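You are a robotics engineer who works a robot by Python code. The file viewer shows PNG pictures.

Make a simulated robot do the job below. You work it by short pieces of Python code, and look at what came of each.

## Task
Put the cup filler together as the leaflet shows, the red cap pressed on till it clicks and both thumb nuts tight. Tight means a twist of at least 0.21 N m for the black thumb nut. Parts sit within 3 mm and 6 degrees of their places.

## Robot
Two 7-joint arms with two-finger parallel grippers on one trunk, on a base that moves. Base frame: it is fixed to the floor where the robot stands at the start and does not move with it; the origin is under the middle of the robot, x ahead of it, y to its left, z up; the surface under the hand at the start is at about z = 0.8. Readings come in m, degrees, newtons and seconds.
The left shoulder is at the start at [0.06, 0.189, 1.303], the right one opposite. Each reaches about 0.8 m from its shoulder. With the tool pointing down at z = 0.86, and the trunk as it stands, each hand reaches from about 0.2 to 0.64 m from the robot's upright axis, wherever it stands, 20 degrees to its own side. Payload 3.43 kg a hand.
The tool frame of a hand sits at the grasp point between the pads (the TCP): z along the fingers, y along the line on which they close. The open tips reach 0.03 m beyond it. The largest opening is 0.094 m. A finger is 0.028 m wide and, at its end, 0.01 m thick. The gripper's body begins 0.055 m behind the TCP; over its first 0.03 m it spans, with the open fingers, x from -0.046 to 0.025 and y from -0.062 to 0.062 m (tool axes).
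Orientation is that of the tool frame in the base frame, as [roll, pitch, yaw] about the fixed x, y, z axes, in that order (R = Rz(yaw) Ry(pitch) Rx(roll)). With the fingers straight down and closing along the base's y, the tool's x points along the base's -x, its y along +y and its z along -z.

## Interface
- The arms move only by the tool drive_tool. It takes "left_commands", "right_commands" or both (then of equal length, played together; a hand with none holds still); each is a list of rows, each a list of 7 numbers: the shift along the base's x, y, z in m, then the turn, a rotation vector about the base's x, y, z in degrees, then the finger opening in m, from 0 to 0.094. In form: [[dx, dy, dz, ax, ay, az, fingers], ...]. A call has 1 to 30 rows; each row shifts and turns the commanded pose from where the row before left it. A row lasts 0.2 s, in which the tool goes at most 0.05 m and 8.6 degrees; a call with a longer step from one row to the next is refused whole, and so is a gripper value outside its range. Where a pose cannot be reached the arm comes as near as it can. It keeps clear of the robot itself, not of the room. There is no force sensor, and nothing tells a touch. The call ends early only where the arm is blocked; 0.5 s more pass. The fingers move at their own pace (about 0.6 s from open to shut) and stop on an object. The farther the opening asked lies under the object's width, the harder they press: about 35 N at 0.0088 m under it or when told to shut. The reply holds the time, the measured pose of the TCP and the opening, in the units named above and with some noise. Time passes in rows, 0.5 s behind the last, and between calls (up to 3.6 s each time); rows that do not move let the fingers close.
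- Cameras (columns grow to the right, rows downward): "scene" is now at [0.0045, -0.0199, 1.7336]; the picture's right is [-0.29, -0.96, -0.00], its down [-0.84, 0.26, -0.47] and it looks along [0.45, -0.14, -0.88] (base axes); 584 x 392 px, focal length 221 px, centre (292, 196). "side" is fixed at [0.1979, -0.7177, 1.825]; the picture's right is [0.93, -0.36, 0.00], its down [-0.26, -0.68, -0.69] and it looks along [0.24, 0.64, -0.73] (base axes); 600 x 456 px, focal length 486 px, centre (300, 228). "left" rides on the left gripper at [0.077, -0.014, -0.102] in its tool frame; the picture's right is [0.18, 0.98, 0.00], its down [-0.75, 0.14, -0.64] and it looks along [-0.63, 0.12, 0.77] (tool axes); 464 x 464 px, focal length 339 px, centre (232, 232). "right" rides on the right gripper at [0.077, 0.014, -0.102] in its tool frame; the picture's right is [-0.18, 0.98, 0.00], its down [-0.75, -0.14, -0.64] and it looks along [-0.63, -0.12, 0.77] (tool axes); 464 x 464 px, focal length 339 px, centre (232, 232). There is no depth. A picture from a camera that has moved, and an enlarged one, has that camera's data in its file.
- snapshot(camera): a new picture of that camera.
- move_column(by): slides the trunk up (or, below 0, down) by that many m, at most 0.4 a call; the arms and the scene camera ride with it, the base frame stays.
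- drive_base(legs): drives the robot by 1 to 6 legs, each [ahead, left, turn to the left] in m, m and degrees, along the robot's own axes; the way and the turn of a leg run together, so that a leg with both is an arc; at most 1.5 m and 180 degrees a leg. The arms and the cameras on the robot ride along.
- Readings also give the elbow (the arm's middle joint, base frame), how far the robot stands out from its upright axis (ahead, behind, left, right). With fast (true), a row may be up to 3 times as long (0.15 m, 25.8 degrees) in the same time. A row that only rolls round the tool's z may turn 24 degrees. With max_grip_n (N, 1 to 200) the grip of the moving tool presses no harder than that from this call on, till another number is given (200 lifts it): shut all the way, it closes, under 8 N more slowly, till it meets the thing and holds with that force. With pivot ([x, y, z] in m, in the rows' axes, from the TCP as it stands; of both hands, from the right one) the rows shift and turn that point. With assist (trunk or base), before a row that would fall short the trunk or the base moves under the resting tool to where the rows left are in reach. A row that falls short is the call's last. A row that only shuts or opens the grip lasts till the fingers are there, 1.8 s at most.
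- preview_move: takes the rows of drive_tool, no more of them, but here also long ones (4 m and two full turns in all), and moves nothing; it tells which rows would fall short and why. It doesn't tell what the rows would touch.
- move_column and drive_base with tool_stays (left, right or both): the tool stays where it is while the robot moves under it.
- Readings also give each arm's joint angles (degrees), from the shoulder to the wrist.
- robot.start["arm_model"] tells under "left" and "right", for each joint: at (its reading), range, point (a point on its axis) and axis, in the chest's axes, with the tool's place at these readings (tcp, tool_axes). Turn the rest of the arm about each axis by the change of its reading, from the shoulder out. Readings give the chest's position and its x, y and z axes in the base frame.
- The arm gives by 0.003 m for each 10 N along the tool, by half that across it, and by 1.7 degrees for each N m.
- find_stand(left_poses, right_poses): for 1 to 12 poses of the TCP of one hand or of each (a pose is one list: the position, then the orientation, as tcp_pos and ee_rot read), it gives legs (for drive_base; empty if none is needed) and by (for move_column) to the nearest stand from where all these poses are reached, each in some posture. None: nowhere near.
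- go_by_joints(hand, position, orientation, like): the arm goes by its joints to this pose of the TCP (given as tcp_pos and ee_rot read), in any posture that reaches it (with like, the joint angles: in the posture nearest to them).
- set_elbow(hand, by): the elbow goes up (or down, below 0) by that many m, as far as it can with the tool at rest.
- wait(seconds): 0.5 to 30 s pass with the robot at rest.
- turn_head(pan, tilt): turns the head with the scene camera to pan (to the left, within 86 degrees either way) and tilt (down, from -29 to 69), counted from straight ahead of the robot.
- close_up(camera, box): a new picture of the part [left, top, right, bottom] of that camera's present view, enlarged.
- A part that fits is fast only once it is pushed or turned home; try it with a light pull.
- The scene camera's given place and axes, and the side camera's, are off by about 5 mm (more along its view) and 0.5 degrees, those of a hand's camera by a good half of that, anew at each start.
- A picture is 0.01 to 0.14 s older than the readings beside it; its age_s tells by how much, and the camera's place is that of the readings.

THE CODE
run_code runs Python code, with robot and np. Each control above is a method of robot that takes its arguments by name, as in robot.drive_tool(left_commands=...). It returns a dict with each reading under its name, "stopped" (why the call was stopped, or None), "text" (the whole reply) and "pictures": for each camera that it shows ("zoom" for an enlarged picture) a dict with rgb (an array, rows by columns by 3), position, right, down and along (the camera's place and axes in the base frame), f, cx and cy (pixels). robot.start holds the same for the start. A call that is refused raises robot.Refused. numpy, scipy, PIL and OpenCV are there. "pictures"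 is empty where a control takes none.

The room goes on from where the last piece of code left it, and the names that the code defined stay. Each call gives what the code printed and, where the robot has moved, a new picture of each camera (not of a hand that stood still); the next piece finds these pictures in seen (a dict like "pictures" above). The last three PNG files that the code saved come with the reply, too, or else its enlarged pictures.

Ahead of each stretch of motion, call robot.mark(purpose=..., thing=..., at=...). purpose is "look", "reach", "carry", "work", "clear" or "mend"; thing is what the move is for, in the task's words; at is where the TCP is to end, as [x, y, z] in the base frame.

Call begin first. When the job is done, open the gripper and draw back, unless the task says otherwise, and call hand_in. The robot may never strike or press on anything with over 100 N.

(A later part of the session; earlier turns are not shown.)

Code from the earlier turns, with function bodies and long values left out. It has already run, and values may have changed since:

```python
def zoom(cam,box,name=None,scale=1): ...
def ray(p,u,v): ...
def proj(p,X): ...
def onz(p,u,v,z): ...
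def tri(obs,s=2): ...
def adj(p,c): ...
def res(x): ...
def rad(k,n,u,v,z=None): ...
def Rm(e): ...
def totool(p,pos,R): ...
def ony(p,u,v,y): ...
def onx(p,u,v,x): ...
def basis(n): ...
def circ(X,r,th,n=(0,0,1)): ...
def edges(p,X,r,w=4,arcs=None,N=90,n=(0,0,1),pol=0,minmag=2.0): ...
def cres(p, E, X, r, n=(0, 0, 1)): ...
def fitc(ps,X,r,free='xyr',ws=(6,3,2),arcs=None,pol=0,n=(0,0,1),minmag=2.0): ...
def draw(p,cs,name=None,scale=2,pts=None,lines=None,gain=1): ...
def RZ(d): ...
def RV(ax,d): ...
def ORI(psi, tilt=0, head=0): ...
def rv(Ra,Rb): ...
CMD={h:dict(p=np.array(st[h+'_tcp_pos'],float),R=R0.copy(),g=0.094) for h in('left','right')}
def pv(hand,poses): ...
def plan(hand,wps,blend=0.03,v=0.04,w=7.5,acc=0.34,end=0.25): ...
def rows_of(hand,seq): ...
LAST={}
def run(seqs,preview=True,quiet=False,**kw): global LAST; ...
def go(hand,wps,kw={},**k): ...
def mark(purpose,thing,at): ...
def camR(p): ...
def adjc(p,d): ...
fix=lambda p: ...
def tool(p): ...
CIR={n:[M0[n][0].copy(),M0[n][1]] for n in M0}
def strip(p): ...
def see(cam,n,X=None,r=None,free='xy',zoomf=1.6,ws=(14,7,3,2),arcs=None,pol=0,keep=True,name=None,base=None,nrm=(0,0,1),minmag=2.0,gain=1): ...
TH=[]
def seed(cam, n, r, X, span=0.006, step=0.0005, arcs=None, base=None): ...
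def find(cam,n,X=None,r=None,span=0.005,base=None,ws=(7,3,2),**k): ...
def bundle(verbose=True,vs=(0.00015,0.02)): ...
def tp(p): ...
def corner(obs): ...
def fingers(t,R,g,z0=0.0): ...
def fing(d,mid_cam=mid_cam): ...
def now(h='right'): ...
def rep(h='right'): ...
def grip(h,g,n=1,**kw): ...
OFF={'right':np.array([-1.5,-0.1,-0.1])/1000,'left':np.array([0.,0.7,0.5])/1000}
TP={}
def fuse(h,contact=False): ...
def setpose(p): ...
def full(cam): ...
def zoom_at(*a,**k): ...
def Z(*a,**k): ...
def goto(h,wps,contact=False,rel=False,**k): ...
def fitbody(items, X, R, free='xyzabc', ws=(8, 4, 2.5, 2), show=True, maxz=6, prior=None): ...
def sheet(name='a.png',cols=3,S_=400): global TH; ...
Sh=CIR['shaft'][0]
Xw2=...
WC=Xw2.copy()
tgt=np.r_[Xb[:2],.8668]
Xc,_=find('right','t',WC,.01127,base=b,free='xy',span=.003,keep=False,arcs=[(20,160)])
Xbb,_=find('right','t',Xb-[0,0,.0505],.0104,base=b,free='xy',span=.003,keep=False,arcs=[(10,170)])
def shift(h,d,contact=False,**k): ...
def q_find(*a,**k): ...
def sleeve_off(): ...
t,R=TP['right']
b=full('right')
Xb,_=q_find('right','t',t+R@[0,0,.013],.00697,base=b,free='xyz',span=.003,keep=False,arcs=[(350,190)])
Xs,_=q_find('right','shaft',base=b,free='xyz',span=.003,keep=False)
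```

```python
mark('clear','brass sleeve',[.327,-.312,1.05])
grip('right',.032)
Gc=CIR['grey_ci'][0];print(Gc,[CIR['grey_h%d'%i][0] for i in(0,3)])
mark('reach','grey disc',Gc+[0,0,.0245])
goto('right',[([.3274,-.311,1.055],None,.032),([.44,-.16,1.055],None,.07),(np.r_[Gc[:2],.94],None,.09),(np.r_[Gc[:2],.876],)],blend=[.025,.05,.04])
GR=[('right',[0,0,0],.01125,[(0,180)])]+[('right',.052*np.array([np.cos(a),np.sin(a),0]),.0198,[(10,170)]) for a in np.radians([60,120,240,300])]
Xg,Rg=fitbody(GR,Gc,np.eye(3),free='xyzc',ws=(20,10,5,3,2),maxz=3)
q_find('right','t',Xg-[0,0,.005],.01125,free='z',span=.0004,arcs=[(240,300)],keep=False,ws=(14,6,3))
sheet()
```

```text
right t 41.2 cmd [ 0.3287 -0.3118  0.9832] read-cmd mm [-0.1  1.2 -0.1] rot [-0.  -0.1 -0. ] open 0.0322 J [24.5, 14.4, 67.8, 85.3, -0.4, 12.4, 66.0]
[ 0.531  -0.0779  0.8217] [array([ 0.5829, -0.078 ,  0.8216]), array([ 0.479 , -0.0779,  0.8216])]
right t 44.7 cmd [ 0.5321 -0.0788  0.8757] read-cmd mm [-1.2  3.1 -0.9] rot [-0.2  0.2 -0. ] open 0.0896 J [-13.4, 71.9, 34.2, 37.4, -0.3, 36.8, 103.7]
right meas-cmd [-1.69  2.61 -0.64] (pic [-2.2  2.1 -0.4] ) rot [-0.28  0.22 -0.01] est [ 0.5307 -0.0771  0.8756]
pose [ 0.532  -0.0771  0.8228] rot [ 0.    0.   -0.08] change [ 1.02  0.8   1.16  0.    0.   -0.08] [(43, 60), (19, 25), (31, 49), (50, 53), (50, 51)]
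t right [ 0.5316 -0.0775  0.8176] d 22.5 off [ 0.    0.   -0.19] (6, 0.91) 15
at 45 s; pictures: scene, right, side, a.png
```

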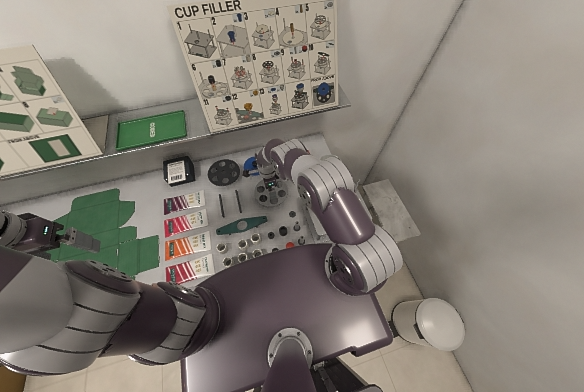

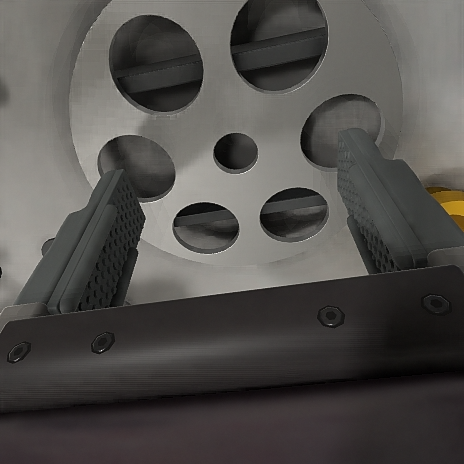

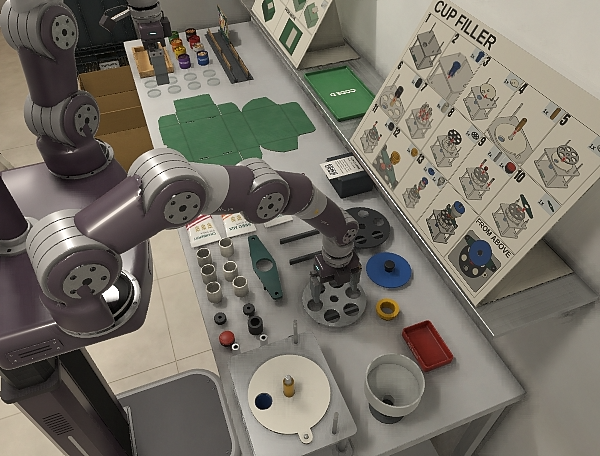

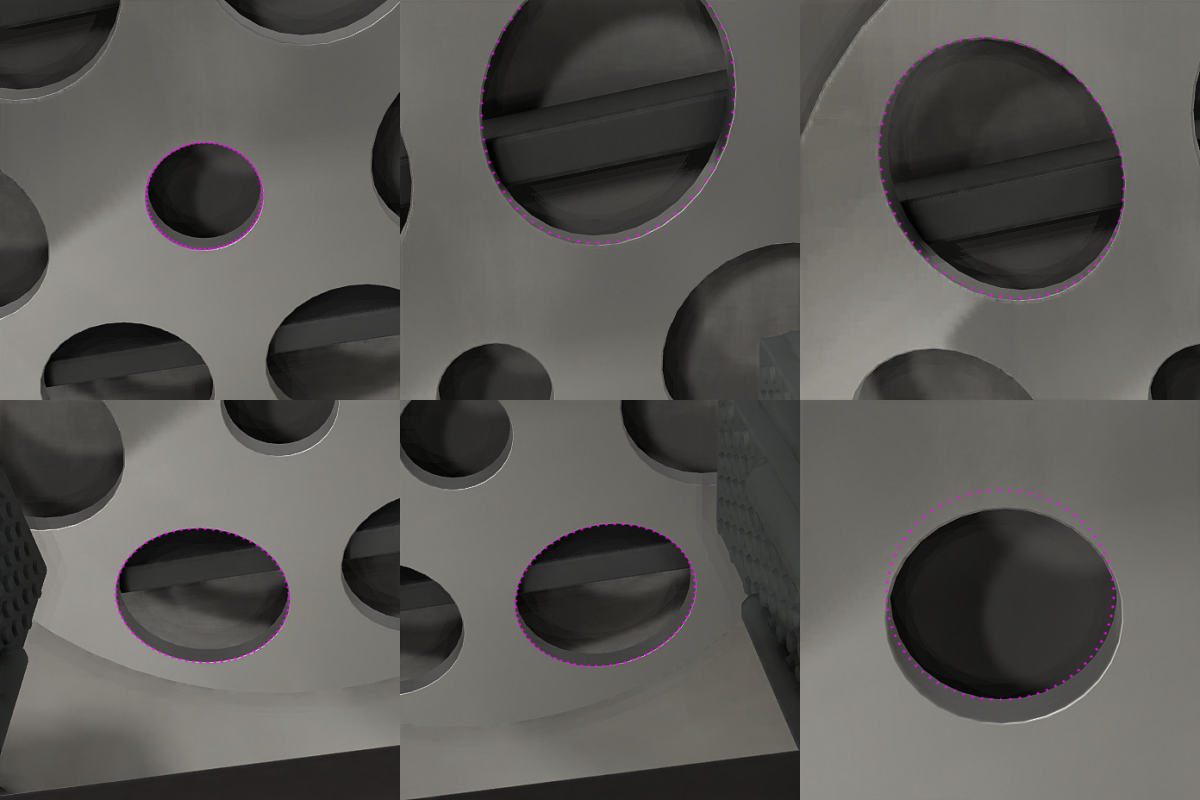

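```python
def sidefit(X,r,free='xy',arcs=None,ws=(3,2,1.5),pol=0,cam='side',show=True):
    p=fix(zoom_at(cam,X,r*1.5,fix));Xf,rf,Es,q=fitc([p],X,r,free,ws=ws,arcs=arcs,pol=pol)
    if show:
        u,v=proj(p,Xf)[0];m=int(max(40,rf*p['f']/np.linalg.norm(Xf-p['position'])*1.6));im=draw(p,[(Xf,rf)],None,3)
        TH.append(im[max(0,int(v-m)*3):int(v+m)*3,max(0,int(u-m)*3):int(u+m)*3])
    print(cam,Xf,round(rf*2000,2),q);return Xf,rf
a,_=sidefit(Sh,.0049);s1,_=sidefit(np.r_[Sh[:2],.9695],.0098,arcs=[(160,350)]);w1,_=sidefit(np.r_[Sh[:2],.9245]+[-.052,0,0],.017,arcs=[(170,350)])
print('sleeve-shaft',(s1-a)*1000,'white hole',(w1-a)*1000)
tgt=np.r_[Xg[:2],.8467]
goto('right',[(tgt,)],rel=True,v=.016)
grip('right',0.0,max_grip_n=30)
mark('carry','grey disc',[Sh[0],Sh[1],.954])
OFF['right']=np.array([-1.8,0.5,0.3])/1000
goto('right',[(tgt+[0,0,.07],),([.45,-.10,1.048],),(np.r_[Sh[:2],1.048],),(np.r_[Sh[:2],1.006],)],blend=[.035,.05,.018],v=.035,acc=.25,end=.2)
t,R=TP['right']
Xg,Rg=fitbody(GR,t+R@[0,0,.024],np.eye(3),free='xyzc',ws=(20,10,5,3,2),maxz=3,show=False);print('in tool',R.T@(Xg-t)*1000)
Xs,_=q_find('right','shaft',r=.0047,free='xy',span=.004,keep=False);print('disc-shaft',(Xg-Xs)*1000)
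sheet()
draw(fix(Z('right',[185,135,285,235],'t')),[(Xg,.01125),(Xs,.0047),(np.r_[Xs[:2],.9695],.0098)],'b.png',scale=1.5)
```

```text
side [ 0.3263 -0.3131  0.9855] 9.8 (58, 0.26)
side [ 0.3256 -0.3134  0.9695] 19.6 (22, 0.58)
side [ 0.2749 -0.3129  0.9245] 34.0 (45, 0.1)
sleeve-shaft [ -0.7102  -0.2924 -16.0492] white hole [-51.3749   0.2048 -61.0492]
right t 45.9 cmd [ 0.5334 -0.0788  0.8468] read-cmd mm [-1.3  2.6 -1.3] rot [-0.2  0.1 -0. ] open 0.0896 J [-13.4, 79.5, 30.5, 32.9, -0.3, 37.1, 103.6]
right meas-cmd [-1.52  1.69 -0.97] (pic [-1.8  0.8 -0.6] ) rot [-0.3   0.11 -0.04] est [ 0.532  -0.0772  0.8464]
right t 46.7 cmd [ 0.5334 -0.0788  0.8468] read-cmd mm [-1.6  2.4 -1.4] rot [-0.1  0.1 -0. ] open 0.0757 J [-13.2, 79.5, 30.6, 32.9, 0.0, 37.0, 103.2]
right t 50.8 cmd [ 0.3282 -0.3133  1.0057] read-cmd mm [-0.2  2.4 -0.5] rot [-0.1  0.1 -0. ] open 0.0755 J [24.7, 9.2, 66.9, 88.2, -0.1, 15.7, 65.3]
right meas-cmd [-0.45  1.3  -0.16] (pic [-0.7  0.2  0.2] ) rot [-0.14  0.14 -0.03] est [ 0.327  -0.3125  1.0058]
pose [ 0.327  -0.3113  0.9822] rot [ 0.    0.   -0.01] change [ 0.01  1.21  0.38  0.    0.   -0.01] [(41, 61), (18, 31), (36, 53), (35, 53), (34, 39)]
in tool [ 1.2117  0.011  23.6172]
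shaft right [ 0.3261 -0.313   0.9855] d 9.4 off [-0.28 -0.13  0.  ] (35, 0.55) 64
disc-shaft [ 0.8621  1.6711 -3.3749]
at 51 s; pictures: scene, right, side, a.png, b.png
```

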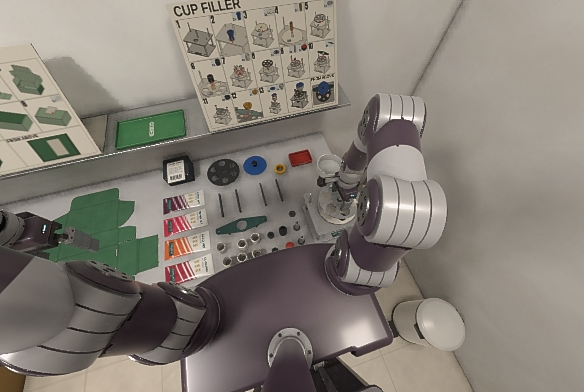

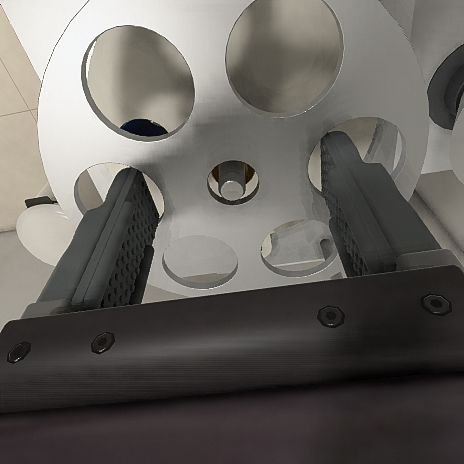

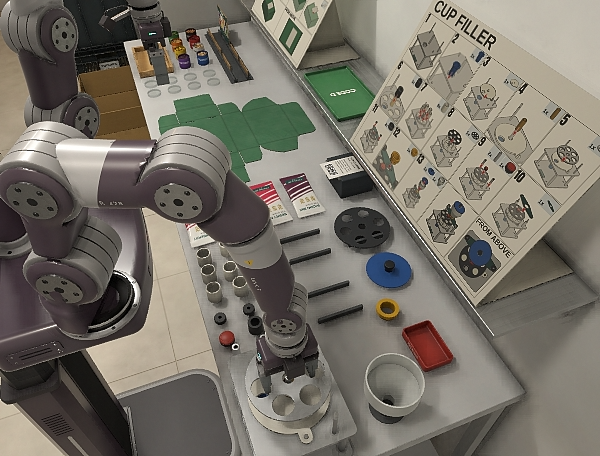

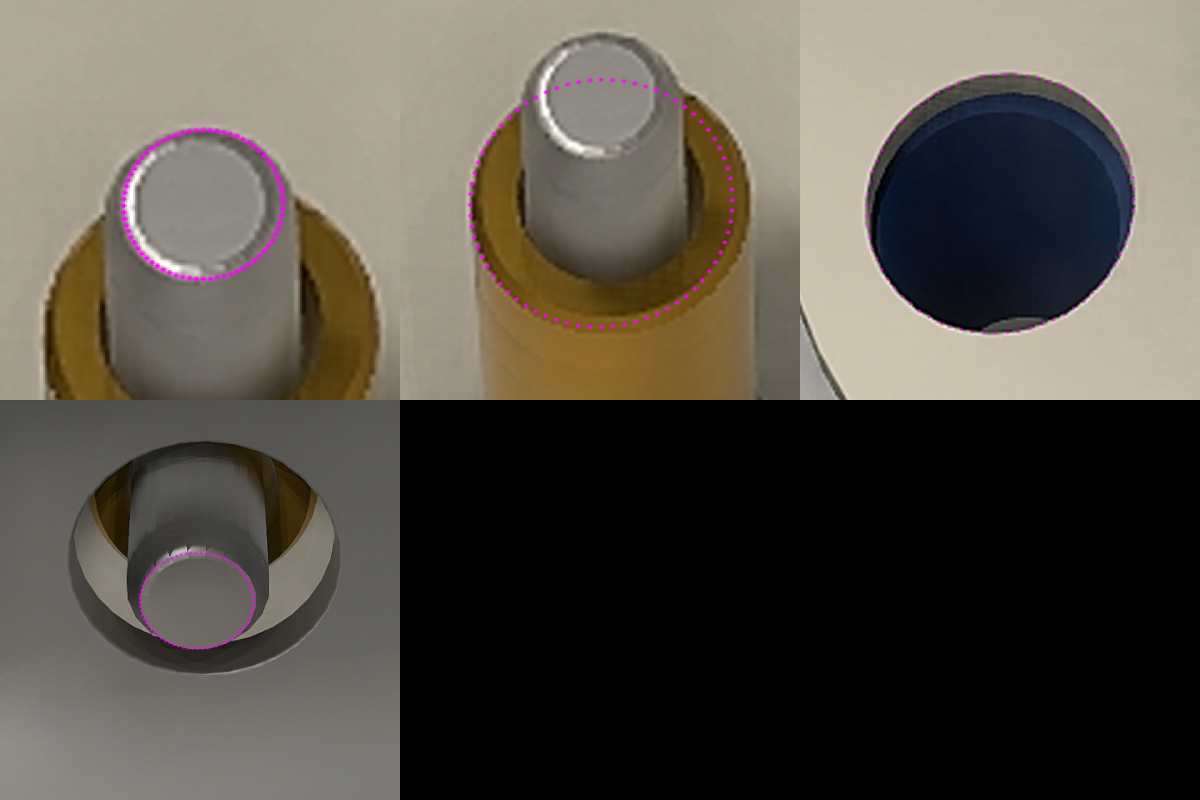

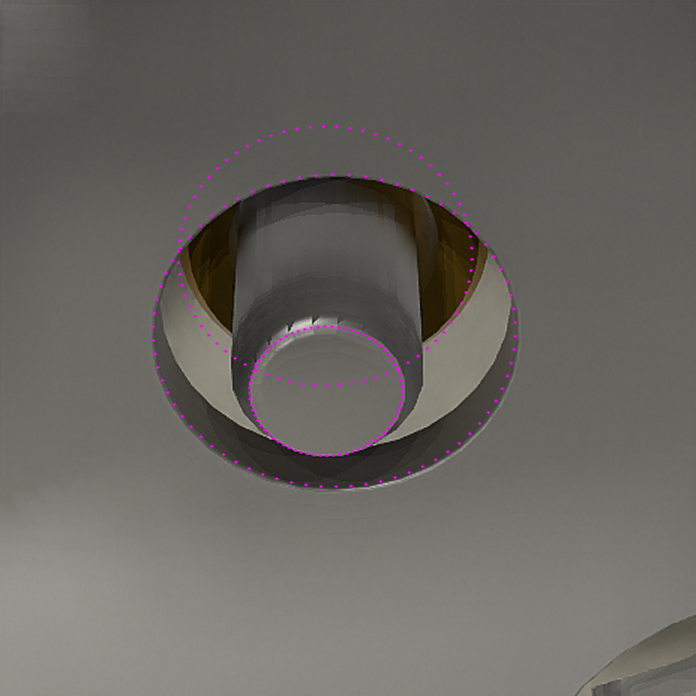

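```python
c=CMD['right']['p']
go('right',[(c+[-.0003,-.0009,-.005],),(c+[-.0003,-.0009,-.0509],)],v=.011,blend=.002);t,R=fuse('right')
Xg,Rg=fitbody(GR[1:],t+R@[.0012,0,.0236],np.eye(3),free='xyzabc',ws=(8,5,3,2),maxz=3,show=False);print('in tool',R.T@(Xg-t)*1000)
```

```text
right t 52.8 cmd [ 0.3279 -0.3142  0.9548] read-cmd mm [-2.3  0.4 -0.1] rot [-0.1  0.1 -0. ] open 0.0755 J [25.1, 19.0, 69.3, 81.4, -0.1, 10.3, 65.0]
right meas-cmd [-2.4  -0.14  0.44] (pic [-2.5 -0.7  1. ] ) rot [-0.1   0.14 -0.03] est [ 0.3261 -0.3139  0.9551]
pose [ 0.3261 -0.3128  0.9315] rot [ 0.29  0.23 -0.18] change [ 0.06 -0.06  0.01  0.29  0.23 -0.18] [(23, 24), (45, 53), (26, 36), (33, 41)]
in tool [ 1.1422  0.0554 23.5914]
at 53 s; pictures: scene, right, side, 471_zoom.png, 472_zoom.png, 473_zoom.png
```

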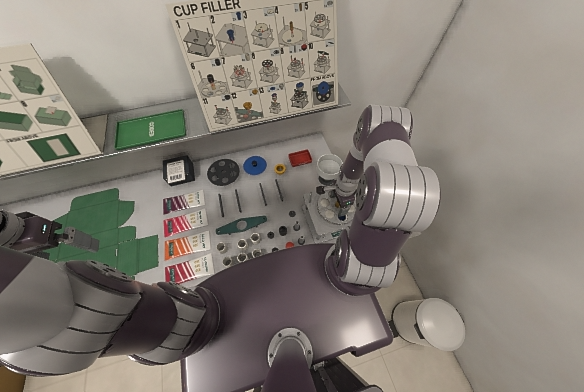

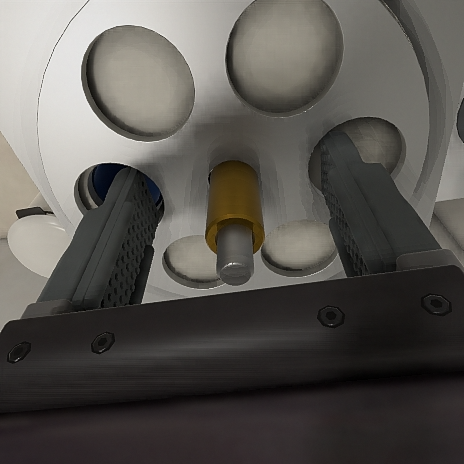

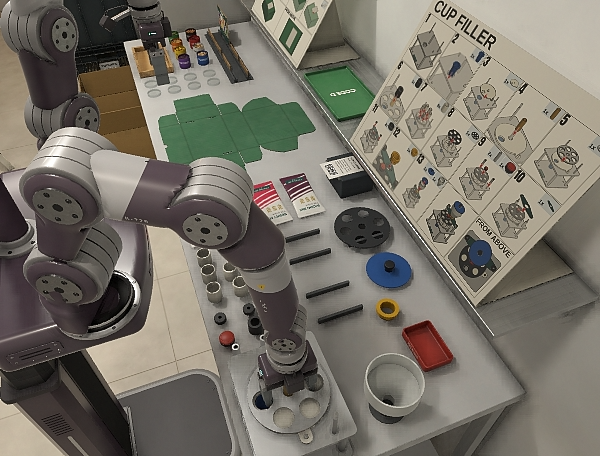

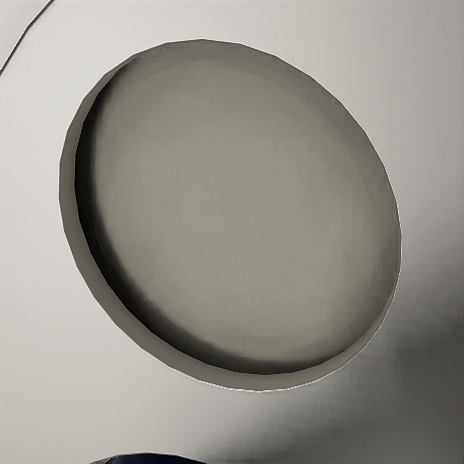

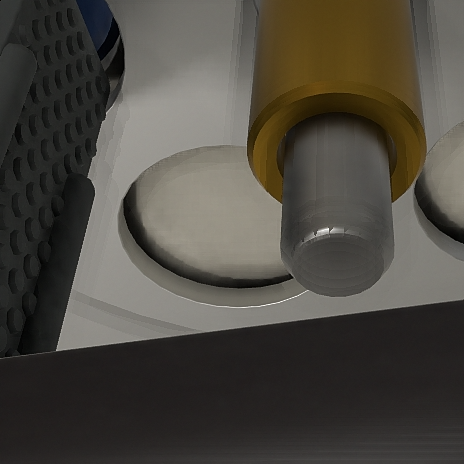

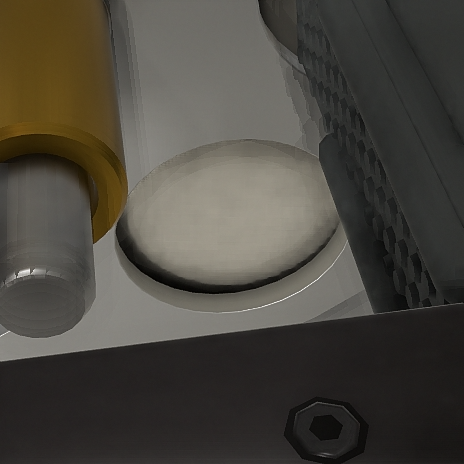

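```python
def release(h,g,d=(0,0,0),n=1):
    c=CMD[h];p1=c['p']+np.array(d)/1000
    seq=([(p1,c['R'],c['g'])]*n if np.any(d) else [])+[(p1,c['R'],g)]
    run({h:seq},preview=False,quiet=True)
mark('clear','grey disc',[.326,-.313,1.03])
release('right',.088,(.7,0,-.5))
Hb=CIR['hub_i'][0];print(Hb)
mark('reach','black hub',Hb+[0,0,.014])
OFF['right']=np.array([-1.3,1.3,0])/1000
goto('right',[([.3268,-.3135,1.045],None,.088),([.3235,-.14,1.045],None,.05),(np.r_[Hb[:2],.96],),(np.r_[Hb[:2],.878],)],blend=[.025,.05,.04])
Xb,_=q_find('right','hub_i',free='xyr',span=.004)
GS=[('side',.052*np.array([np.cos(a),np.sin(a),0]),.0198,[(170,350)]) for a in np.radians([0,120,180,240,300])]
Xg,Rg=fitbody(GS,np.r_[Sh[:2],.9295],np.eye(3),free='xyc',ws=(6,3,2),show=False);print('grey-shaft',(Xg-a)*1000)
sidefit(np.r_[Sh[:2],.9688],.0104,arcs=[(330,50),(120,200)])
sheet()
```

```text
[ 0.324  -0.0792  0.8338]
right t 56.7 cmd [ 0.3253 -0.0805  0.878 ] read-cmd mm [-0.5  2.   0.6] rot [-0.1  0.4 -0. ] open 0.0499 J [-22.3, 35.6, 71.6, 68.9, 0.0, 4.0, 112.3]
right meas-cmd [-0.68  1.25 -0.43] (pic [-0.9  0.5 -1.5] ) rot [-0.15  0.34 -0.02] est [ 0.3243 -0.0792  0.8778]
hub_i right [ 0.3242 -0.0779  0.8338] d 23.18 off [-0.19  0.12  0.  ] (84, 0.13) 88
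pose [ 0.3255 -0.314   0.9295] rot [ 0.    0.   -0.03] change [-0.92 -1.14  0.    0.    0.   -0.03] [(59, 60), (56, 60), (60, 60), (59, 60), (55, 60)]
grey-shaft [ -0.792   -0.8929 -56.0492]
side [ 0.3258 -0.3139  0.9688] 20.8 (35, 0.14)
at 57 s; pictures: scene, right, side, a.png
```

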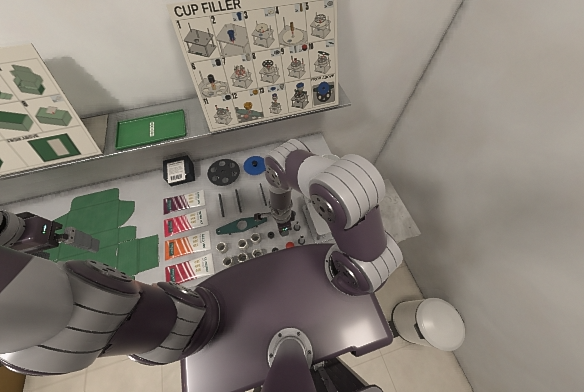

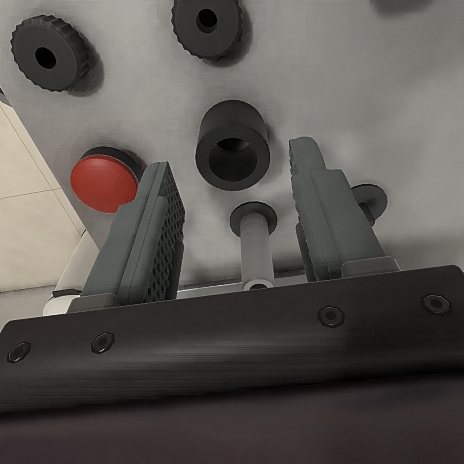

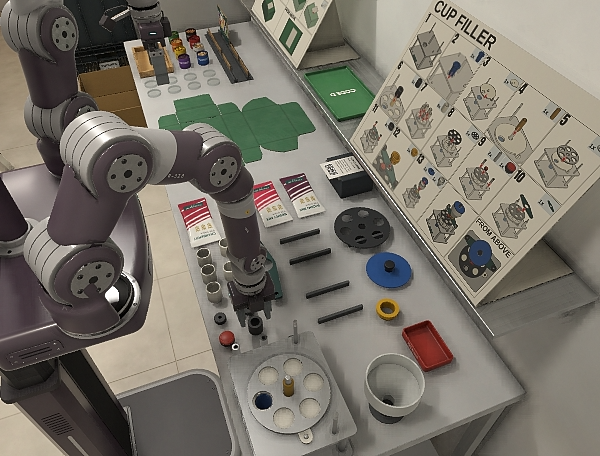

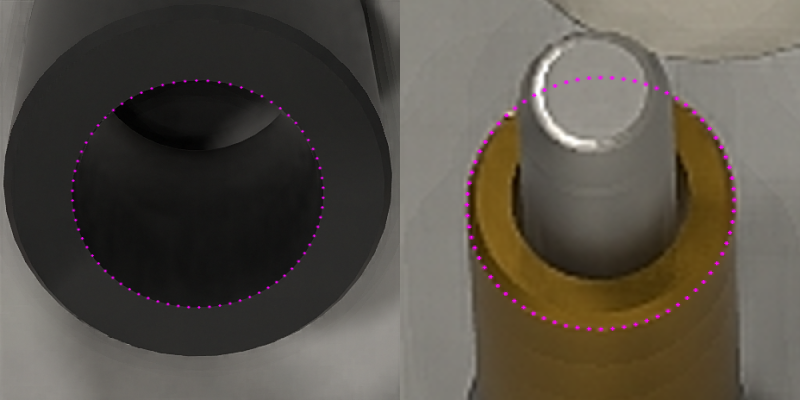

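```python
GC=np.r_[Sh[:2]+[-.0008,-.0009],.9295];SL=np.r_[Sh[:2]+[-.0005,-.0008],.9695]
q_find('right','nutA_i',free='xyr',span=.003);q_find('right','nutB_i',free='xyr',span=.003)
Z('right',[55,120,165,230],'capv','c.png',1.5)
tgt=np.r_[Xb[:2],.8478]
goto('right',[(tgt,)],rel=True,v=.018)
grip('right',0.0,max_grip_n=25)
mark('carry','black hub',[Sh[0],Sh[1],.977])
OFF['right']=np.array([-1.5,0.7,0.2])/1000
goto('right',[(tgt+[0,0,.12],),([.325,-.17,1.058],),(np.r_[SL[:2],1.058],),(np.r_[SL[:2],1.022],)],blend=[.05,.05,.015],v=.035,acc=.25,end=.2)
t,R=TP['right']
Xb,_=q_find('right','t',t+R@[0,0,.014],.01155,free='xyz',span=.003,keep=False);print('in tool',R.T@(Xb-t)*1000)
GR2=[('right',.052*np.array([np.cos(a),np.sin(a),0]),.0198,[(10,170)]) for a in np.radians([0,60,120,180])]
Xg,Rg=fitbody(GR2,GC,np.eye(3),free='xyzc',ws=(16,8,5,3,2),maxz=3)
print('hub - sleeve',(Xb-(Xg+SL-GC))*1000)
sheet(cols=4,S_=300)
draw(fix(Z('right',[170,70,300,240],'t')),[(Xb,.01155),(Xb-[0,0,.033],.0178),(Xg,.01125)],'b.png',scale=1.5)
```

```text
nutA_i right [ 0.3237 -0.0221  0.8158] d 8.78 off [-0.04  0.08  0.  ] (84, 0.1) 84
nutB_i right [ 0.2504 -0.0226  0.8158] d 8.77 off [0.19 0.01 0.  ] (90, 0.1) 90
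right t 57.8 cmd [ 0.3252 -0.0792  0.848 ] read-cmd mm [-1.3  1.   1. ] rot [-0.1  0.3 -0. ] open 0.0499 J [-22.7, 40.7, 75.2, 59.8, 0.0, 4.5, 112.7]
right meas-cmd [-1.23  0.83  0.56] (pic [-1.1  0.7  0.1] ) rot [-0.2   0.31 -0.05] est [ 0.3241 -0.0781  0.8482]
right t 59.3 cmd [ 0.3252 -0.0792  0.848 ] read-cmd mm [-1.8  1.9  1. ] rot [-0.2 -0.1 -0.1] open 0.0352 J [-22.8, 40.5, 75.4, 60.0, -0.5, 4.1, 113.4]
right t 63.0 cmd [ 0.3274 -0.3143  1.0218] read-cmd mm [-0.1 -0.6  0.5] rot [-0.1 -0.2  0. ] open 0.0352 J [25.3, 6.5, 65.3, 90.9, 0.1, 17.3, 64.7]
right meas-cmd [-1.1  -0.18 -0.2 ] (pic [-2.1  0.2 -0.9] ) rot [-0.13 -0.13 -0.04] est [ 0.3261 -0.314   1.0218]
t right [ 0.3261 -0.3146  1.008 ] d 23.1 off [0.2  0.09 0.18] (75, 0.21) 80
in tool [-0.5091  0.0002 13.8219]
pose [ 0.3262 -0.3126  0.9297] rot [ 0.    0.   -0.14] change [ 0.6   1.11  0.17  0.    0.   -0.14] [(49, 52), (8, 13), (33, 43), (48, 53)]
hub - sleeve [-0.4029 -2.039  38.329 ]
at 63 s; pictures: scene, right, side, c.png, a.png, b.png
```

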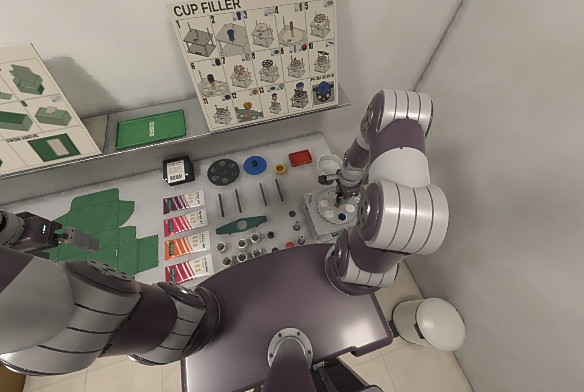

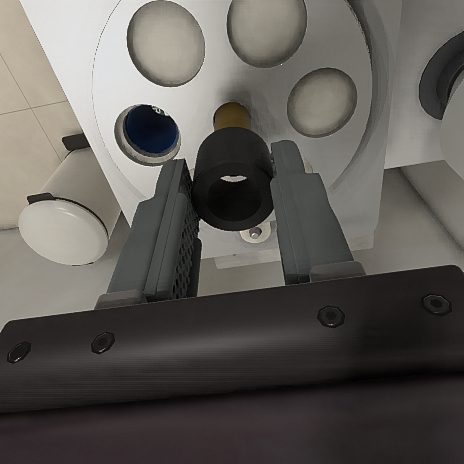

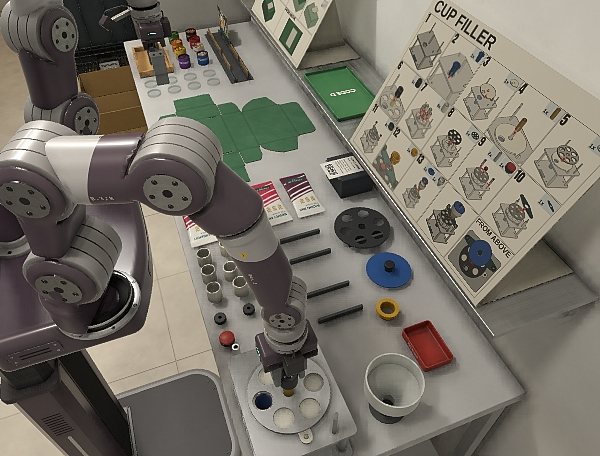

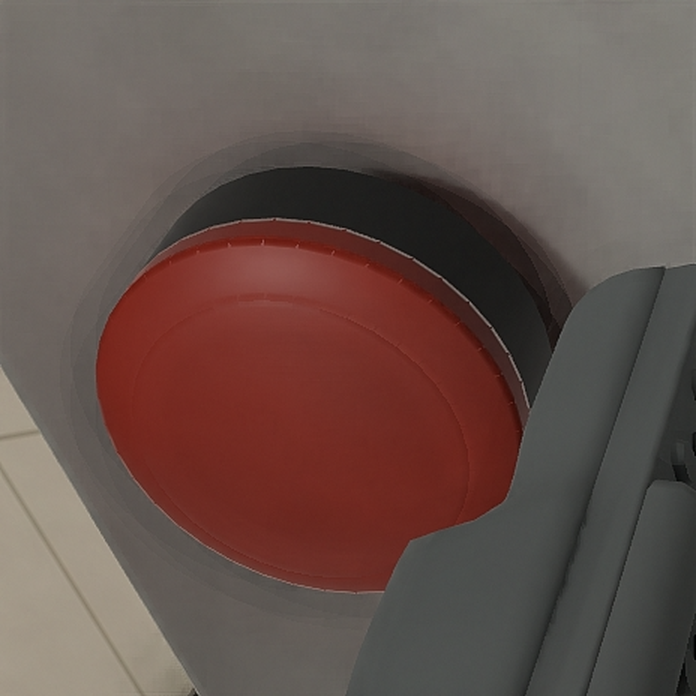

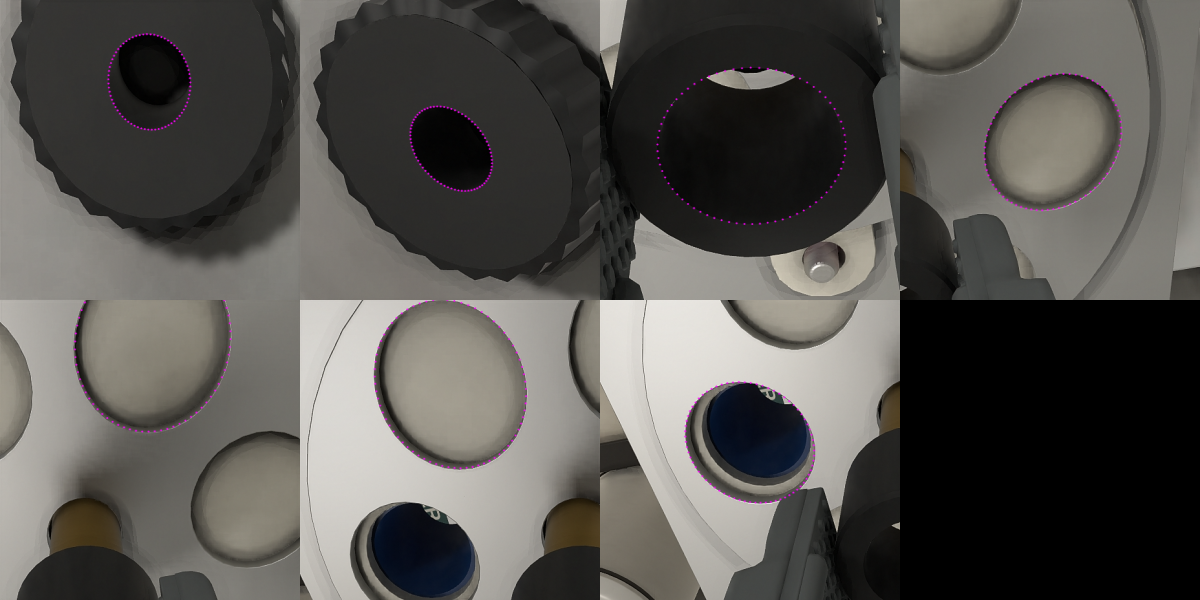

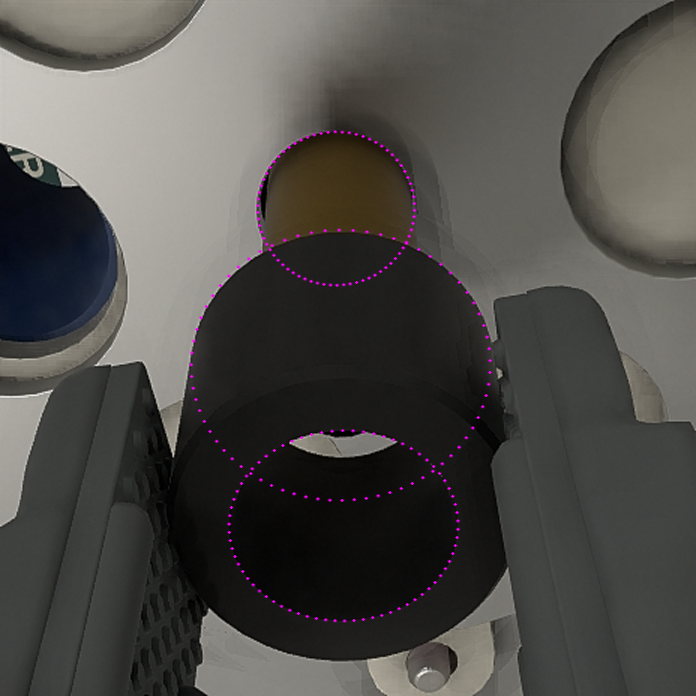

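```python
def insert(h,dxy,dz,first=1.5,v=.011,contact=False,hold=1):
    c=CMD[h];p1=c['p']+np.r_[dxy,-first]/1000;p2=c['p']+np.r_[dxy,-dz]/1000
    old=dict(c);CMD[h]=dict(c,p=p1);seq=plan(h,[(p2,)],v=v,acc=.25,end=.25);CMD[h]=old
    run({h:[(p1,c['R'],c['g'])]*hold+seq});return fuse(h,contact)
t,R=insert('right',[.7,2.0],44.2)
Xb,_=q_find('right','t',t+R@[0,0,.014],.01155,free='xyz',span=.003,keep=False,arcs=[(330,210)]);print('in tool',R.T@(Xb-t)*1000)
sheet()
```

```text
right t 64.8 cmd [ 0.3281 -0.3123  0.9776] read-cmd mm [-1.4  0.3  1.1] rot [-0.1 -0.1  0. ] open 0.0352 J [24.8, 14.8, 67.9, 85.2, 0.1, 12.0, 65.2]
right meas-cmd [-1.07 -0.02  0.45] (pic [-0.7 -0.4 -0.2] ) rot [-0.12 -0.06 -0.06] est [ 0.3269 -0.3121  0.9778]
t right [ 0.3268 -0.3126  0.964 ] d 23.1 off [0.17 0.11 0.2 ] (42, 0.16) 45
in tool [-0.4911 -0.0294 13.8032]
at 65 s; pictures: scene, right, side, a.png
```

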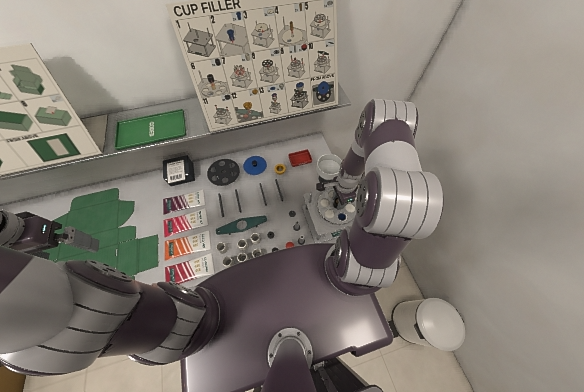

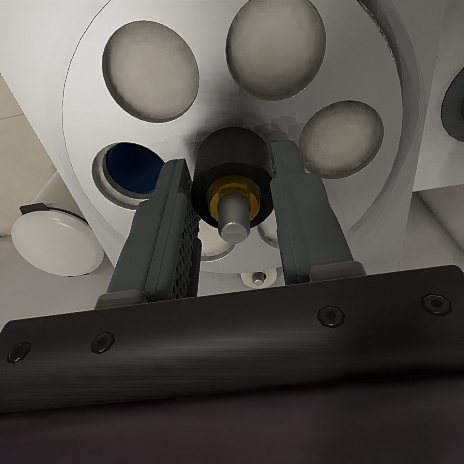

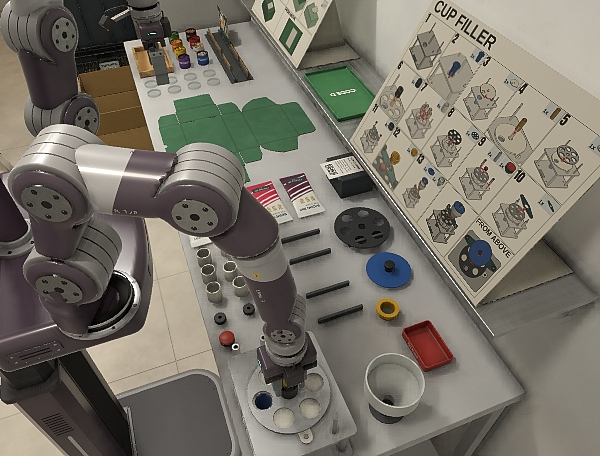

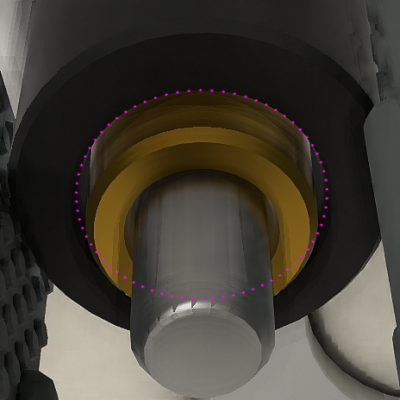

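```python
import io,contextlib
def quiet(fn,*a,**k):
    with contextlib.redirect_stdout(io.StringIO()): return fn(*a,**k)
CUP={i:CIR['cup%d_i'%i][0].copy() for i in range(1,7)};print(CUP)
left_on_table=set(range(1,7))
def clearance(i,psi,g=.047):
    y=ORI(psi)[:2,1];x=ORI(psi)[:2,0];m=1
    for j in left_on_table-{i}:
        d=(CUP[j]-CUP[i])[:2];u=abs(d@y);w=abs(d@x)
        m=min(m,np.hypot(max(u-g/2-.0105,g/2-u,0),max(w-.014,0))-.019)
    return m
def pick_yaw(i,want):
    c=[(abs(p-want),p) for p in range(-150,61,5) if clearance(i,p)>.007]
    return min(c)[1]
PLAN=[(1,0,-90),(4,180,-90),(2,240,-30),(5,60,-30),(3,300,30),(6,120,30)]
for i,ang,psi in PLAN:
    p=pick_yaw(i,psi);print(i,ang,psi,p,round(clearance(i,p)*1000,1),pv('right',[([.30,-.15,1.05],ORI(p)),(CUP[i]+[0,0,.2],ORI(p)),(CUP[i]+[0,0,.016],ORI(p))]));left_on_table.remove(i)
left_on_table=set(range(1,7))
def fetch_cup(i,ang,psi,gopen):
    global OFF
    X,_=quiet(sidefit,CUP[i],.0162,show=False,ws=(5,3,2))
    assert np.linalg.norm(X-CUP[i])<.002,('cup moved',X)
    p=pick_yaw(i,psi);t,R=TP['right'];tgt=CUP[i]+[0,0,.016]
    mark('reach','cup',tgt)
    OFF['right']=np.array([-1.3,1.2,0])/1000
    goto('right',[(np.r_[t[:2],1.045],None,gopen),([.305,-.16,1.045],None,.047),(np.r_[tgt[:2],.95],ORI(p)),(tgt,)],blend=[.02,.05,.05],end=.2,kw=dict(quiet=True))
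    t,R=TP['right']
    Xc,_=q_find('right','t',t+R@[0,0,.016],.0162,free='xyz',span=.004,keep=False,arcs=[(0,359)]);d=R.T@(Xc-t)*1000;print('cup in tool',d)
    assert abs(d[0])<3.5 and abs(d[1])<3.5 and 13<d[2]<19
    grip('right',0.0,max_grip_n=20);left_on_table.discard(i)
    Hc=GC+.052*np.array([np.cos(np.radians(ang)),np.sin(np.radians(ang)),0])
    mark('carry','cup',np.r_[Hc[:2],.983])
    OFF['right']=np.array([-1.4,0.6,0.2])/1000
    hov=np.r_[Hc[:2],.9295+.011+.0585]-ORI(psi)@[d[0]/1000,0,0]
    goto('right',[(tgt+[0,0,.10],),([.305,-.19,1.066],ORI(psi)),(np.r_[hov[:2],1.066],),(hov,)],blend=[.05,.04,.022],acc=.25,end=.18,kw=dict(quiet=True))
    return cup_off(Hc,psi,d)
def cup_off(Hc,psi,d):
    t,R=TP['right'];b=full('right');cd=(180+psi)%360
    Xc,_=q_find('right','t',t+R@[d[0]/1000,0,d[2]/1000],.0162,base=b,free='xyz',span=.002,keep=False)
    Xbb,_=q_find('right','t',Xc-[0,0,.0415],.0189,base=b,free='xy',span=.001,keep=False,arcs=[(cd-70,cd+70)],zoomf=1.4)
    Xh,_=q_find('right','t',Hc,.01985,base=b,free='xy',span=.004,keep=False,arcs=[(cd-60,cd+60)],zoomf=1.4)
    print('in tool',R.T@(Xc-t)*1000,'top-hole',(Xc-Xh)*1000,'bottom-hole',(Xbb-Xh)*1000)
    sheet(cols=4,S_=350)
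    return Xc,Xbb,Xh
mark('clear','black hub',[.327,-.312,1.04])
release('right',.045)
Xc,Xbb,Xh=fetch_cup(*PLAN[0],.045)
```

```text
{1: array([0.3225, 0.0418, 0.8428]), 2: array([0.312 , 0.0991, 0.8428]), 3: array([0.3239, 0.1848, 0.8428]), 4: array([0.255 , 0.049 , 0.8428]), 5: array([0.2562, 0.1091, 0.8428]), 6: array([0.2579, 0.1694, 0.8428])}
1 0 -90 -90 14.6 every row is in reach
4 180 -90 -90 23.7 every row is in reach
2 240 -30 -30 20.6 every row is in reach
5 60 -30 -40 8.0 every row is in reach
3 300 30 30 32.0 every row is in reach
6 120 30 30 1000 right hand would fall short: row 2, 3 (row 2: the arm would meet the robot's body; short by 0.028 m and 0.0 degrees; another posture of the arm reaches the last pose; with assist the robot looks for a place from which the rows are in reach)
right meas-cmd [-1.74  1.25 -0.17] (pic [-2.4  1.1 -0.1] ) rot [-0.32  0.04 -0.12] est [0.3223 0.0418 0.8587]
t right [0.3239 0.0426 0.8444] d 32.4 off [0.39 0.9  1.76] (89, 0.13) 90
cup in tool [ 0.8942  1.5869 14.2332]
right t 70.3 cmd [0.3238 0.0406 0.8588] read-cmd mm [-1.9 -0.4 -1. ] rot [-0.2  0.  -0.1] open 0.0367 J [-41.4, 48.4, 61.2, 58.2, -0.6, 12.2, 132.1]
right meas-cmd [-1.25  0.44  0.96] (pic [-1.1  0.1  0.9] ) rot [-0.12  0.12 -0.15] est [ 0.3777 -0.3147  0.9993]
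t right [ 0.3777 -0.3142  0.9846] d 32.4 off [ 0.06 -0.32 -0.53] (77, 0.17) 83
t right [ 0.3775 -0.3145  0.9431] d 37.8 off [ 0.   -0.12  0.  ] (29, 0.26) 34
t right [ 0.3784 -0.3127  0.9295] d 39.7 off [-0.05 -0.15  0.  ] (21, 0.3) 26
in tool [ 0.5761  0.0653 14.7601] top-hole [-0.641  -1.4551 55.0817] bottom-hole [-0.8384 -1.7757 13.5817]
at 74 s; pictures: scene, right, side, a.png
```

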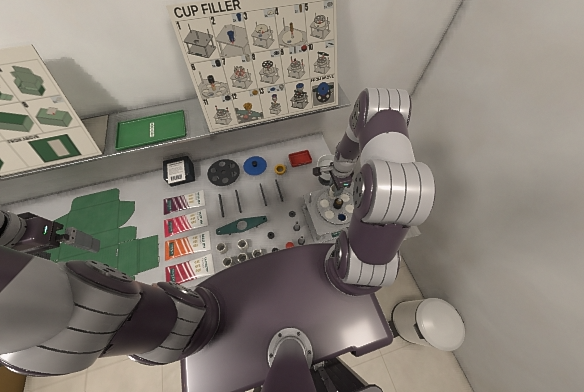

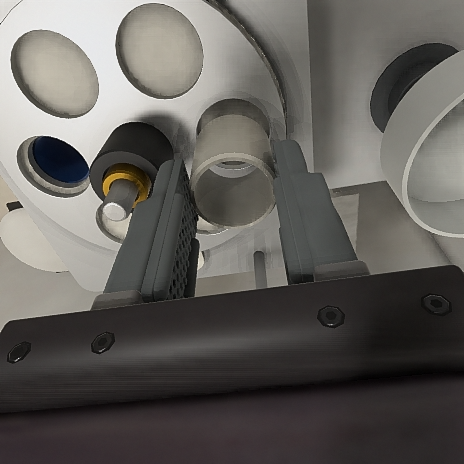

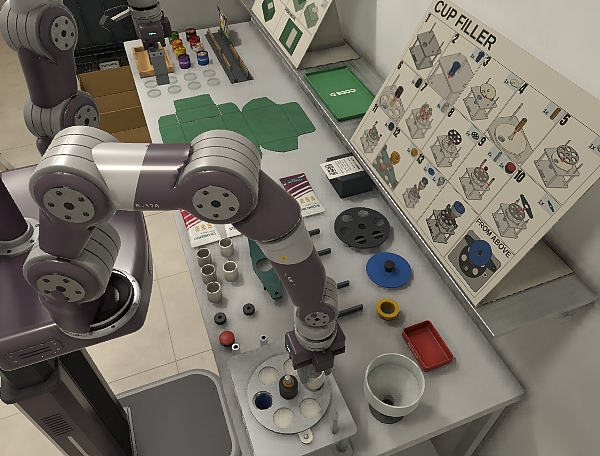

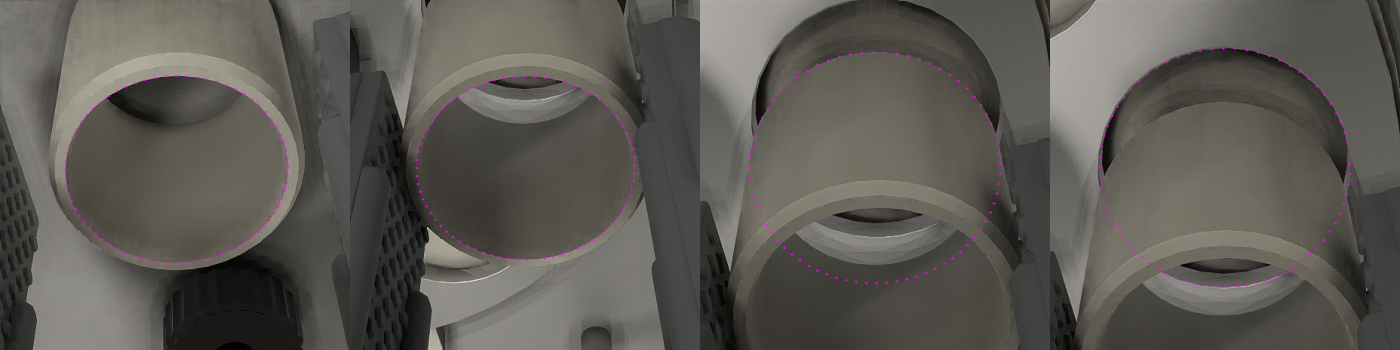

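```python
def set_cup(Xc,Xbb,Xh):
    t,R=TP['right'];din=R.T@(Xc-t)
    o=((Xc+Xbb)/2-Xh)[:2]*1000
    assert np.linalg.norm(o)<4.5
    dz=(Xc[2]-.0006-.9673)*1000
    t,R=quiet(insert,'right',-o,dz,first=2.5,v=.007)
    Xn,_=q_find('right','t',t+R@din,.0162,free='xyz',span=.002,keep=False);ch=(R.T@(Xn-t)-din)*1000
    print('slip in grip',ch,'top',Xn,'read z - cmd',(LAST['right_tcp_pos'][2]-CMD['right']['p'][2])*1000)
    assert np.linalg.norm(ch)<1.5 and Xn[2]<.9705
    mark('clear','cup',t+[0,0,.06])
    release('right',.042)
def check_cups(angs):
    for ang in angs:
        Hc=np.r_[GC[:2]+.052*np.array([np.cos(np.radians(ang)),np.sin(np.radians(ang))]),.9673]
        X,_=quiet(sidefit,Hc,.0162,show=False,ws=(5,3,2));print('cup at',ang,(X-Hc)[:2]*1000)
set_cup(Xc,Xbb,Xh)
Xc,Xbb,Xh=fetch_cup(*PLAN[1],.042)
check_cups([0])
```

```text
t right [ 0.3786 -0.3122  0.9683] d 32.4 off [0.02 0.02 0.04] (80, 0.26) 84
slip in grip [ 0.0186  0.0239 -0.0352] top [ 0.3786 -0.3122  0.9683] read z - cmd 1.8817119621391543
right meas-cmd [0.01 1.63 0.98] (pic [0.3 2.  1.7] ) rot [-0.06 -0.01 -0.18] est [0.2556 0.0492 0.8592]
t right [0.2558 0.0508 0.8434] d 32.4 off [-0.12  0.01  0.16] (89, 0.14) 89
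cup in tool [ 1.6143  0.28   15.8377]
right t 81.1 cmd [0.2563 0.0478 0.8588] read-cmd mm [-0.3  1.2  0.5] rot [-0.2  0.1 -0.1] open 0.0369 J [-50.5, 45.1, 61.7, 69.2, -0.6, 4.0, 141.2]
right meas-cmd [-1.04  0.84  1.26] (pic [-1.4  0.6  1.4] ) rot [-0.21  0.06 -0.22] est [ 0.2738 -0.3153  0.9995]
t right [ 0.2739 -0.3139  0.9837] d 32.4 off [0.12 0.14 0.03] (73, 0.17) 79
t right [ 0.2736 -0.3144  0.9422] d 37.8 off [-0.09  0.11  0.  ] (33, 0.26) 36
t right [ 0.2744 -0.3128  0.9295] d 39.7 off [0.   0.15 0.  ] (18, 0.45) 27
in tool [ 1.3508  0.1174 15.8079] top-hole [-0.5302 -1.143  54.165 ] bottom-hole [-0.8242 -1.6359 12.665 ]
cup at 0 [-0.2301  0.0913]
at 85 s; pictures: scene, right, side, a.png
```

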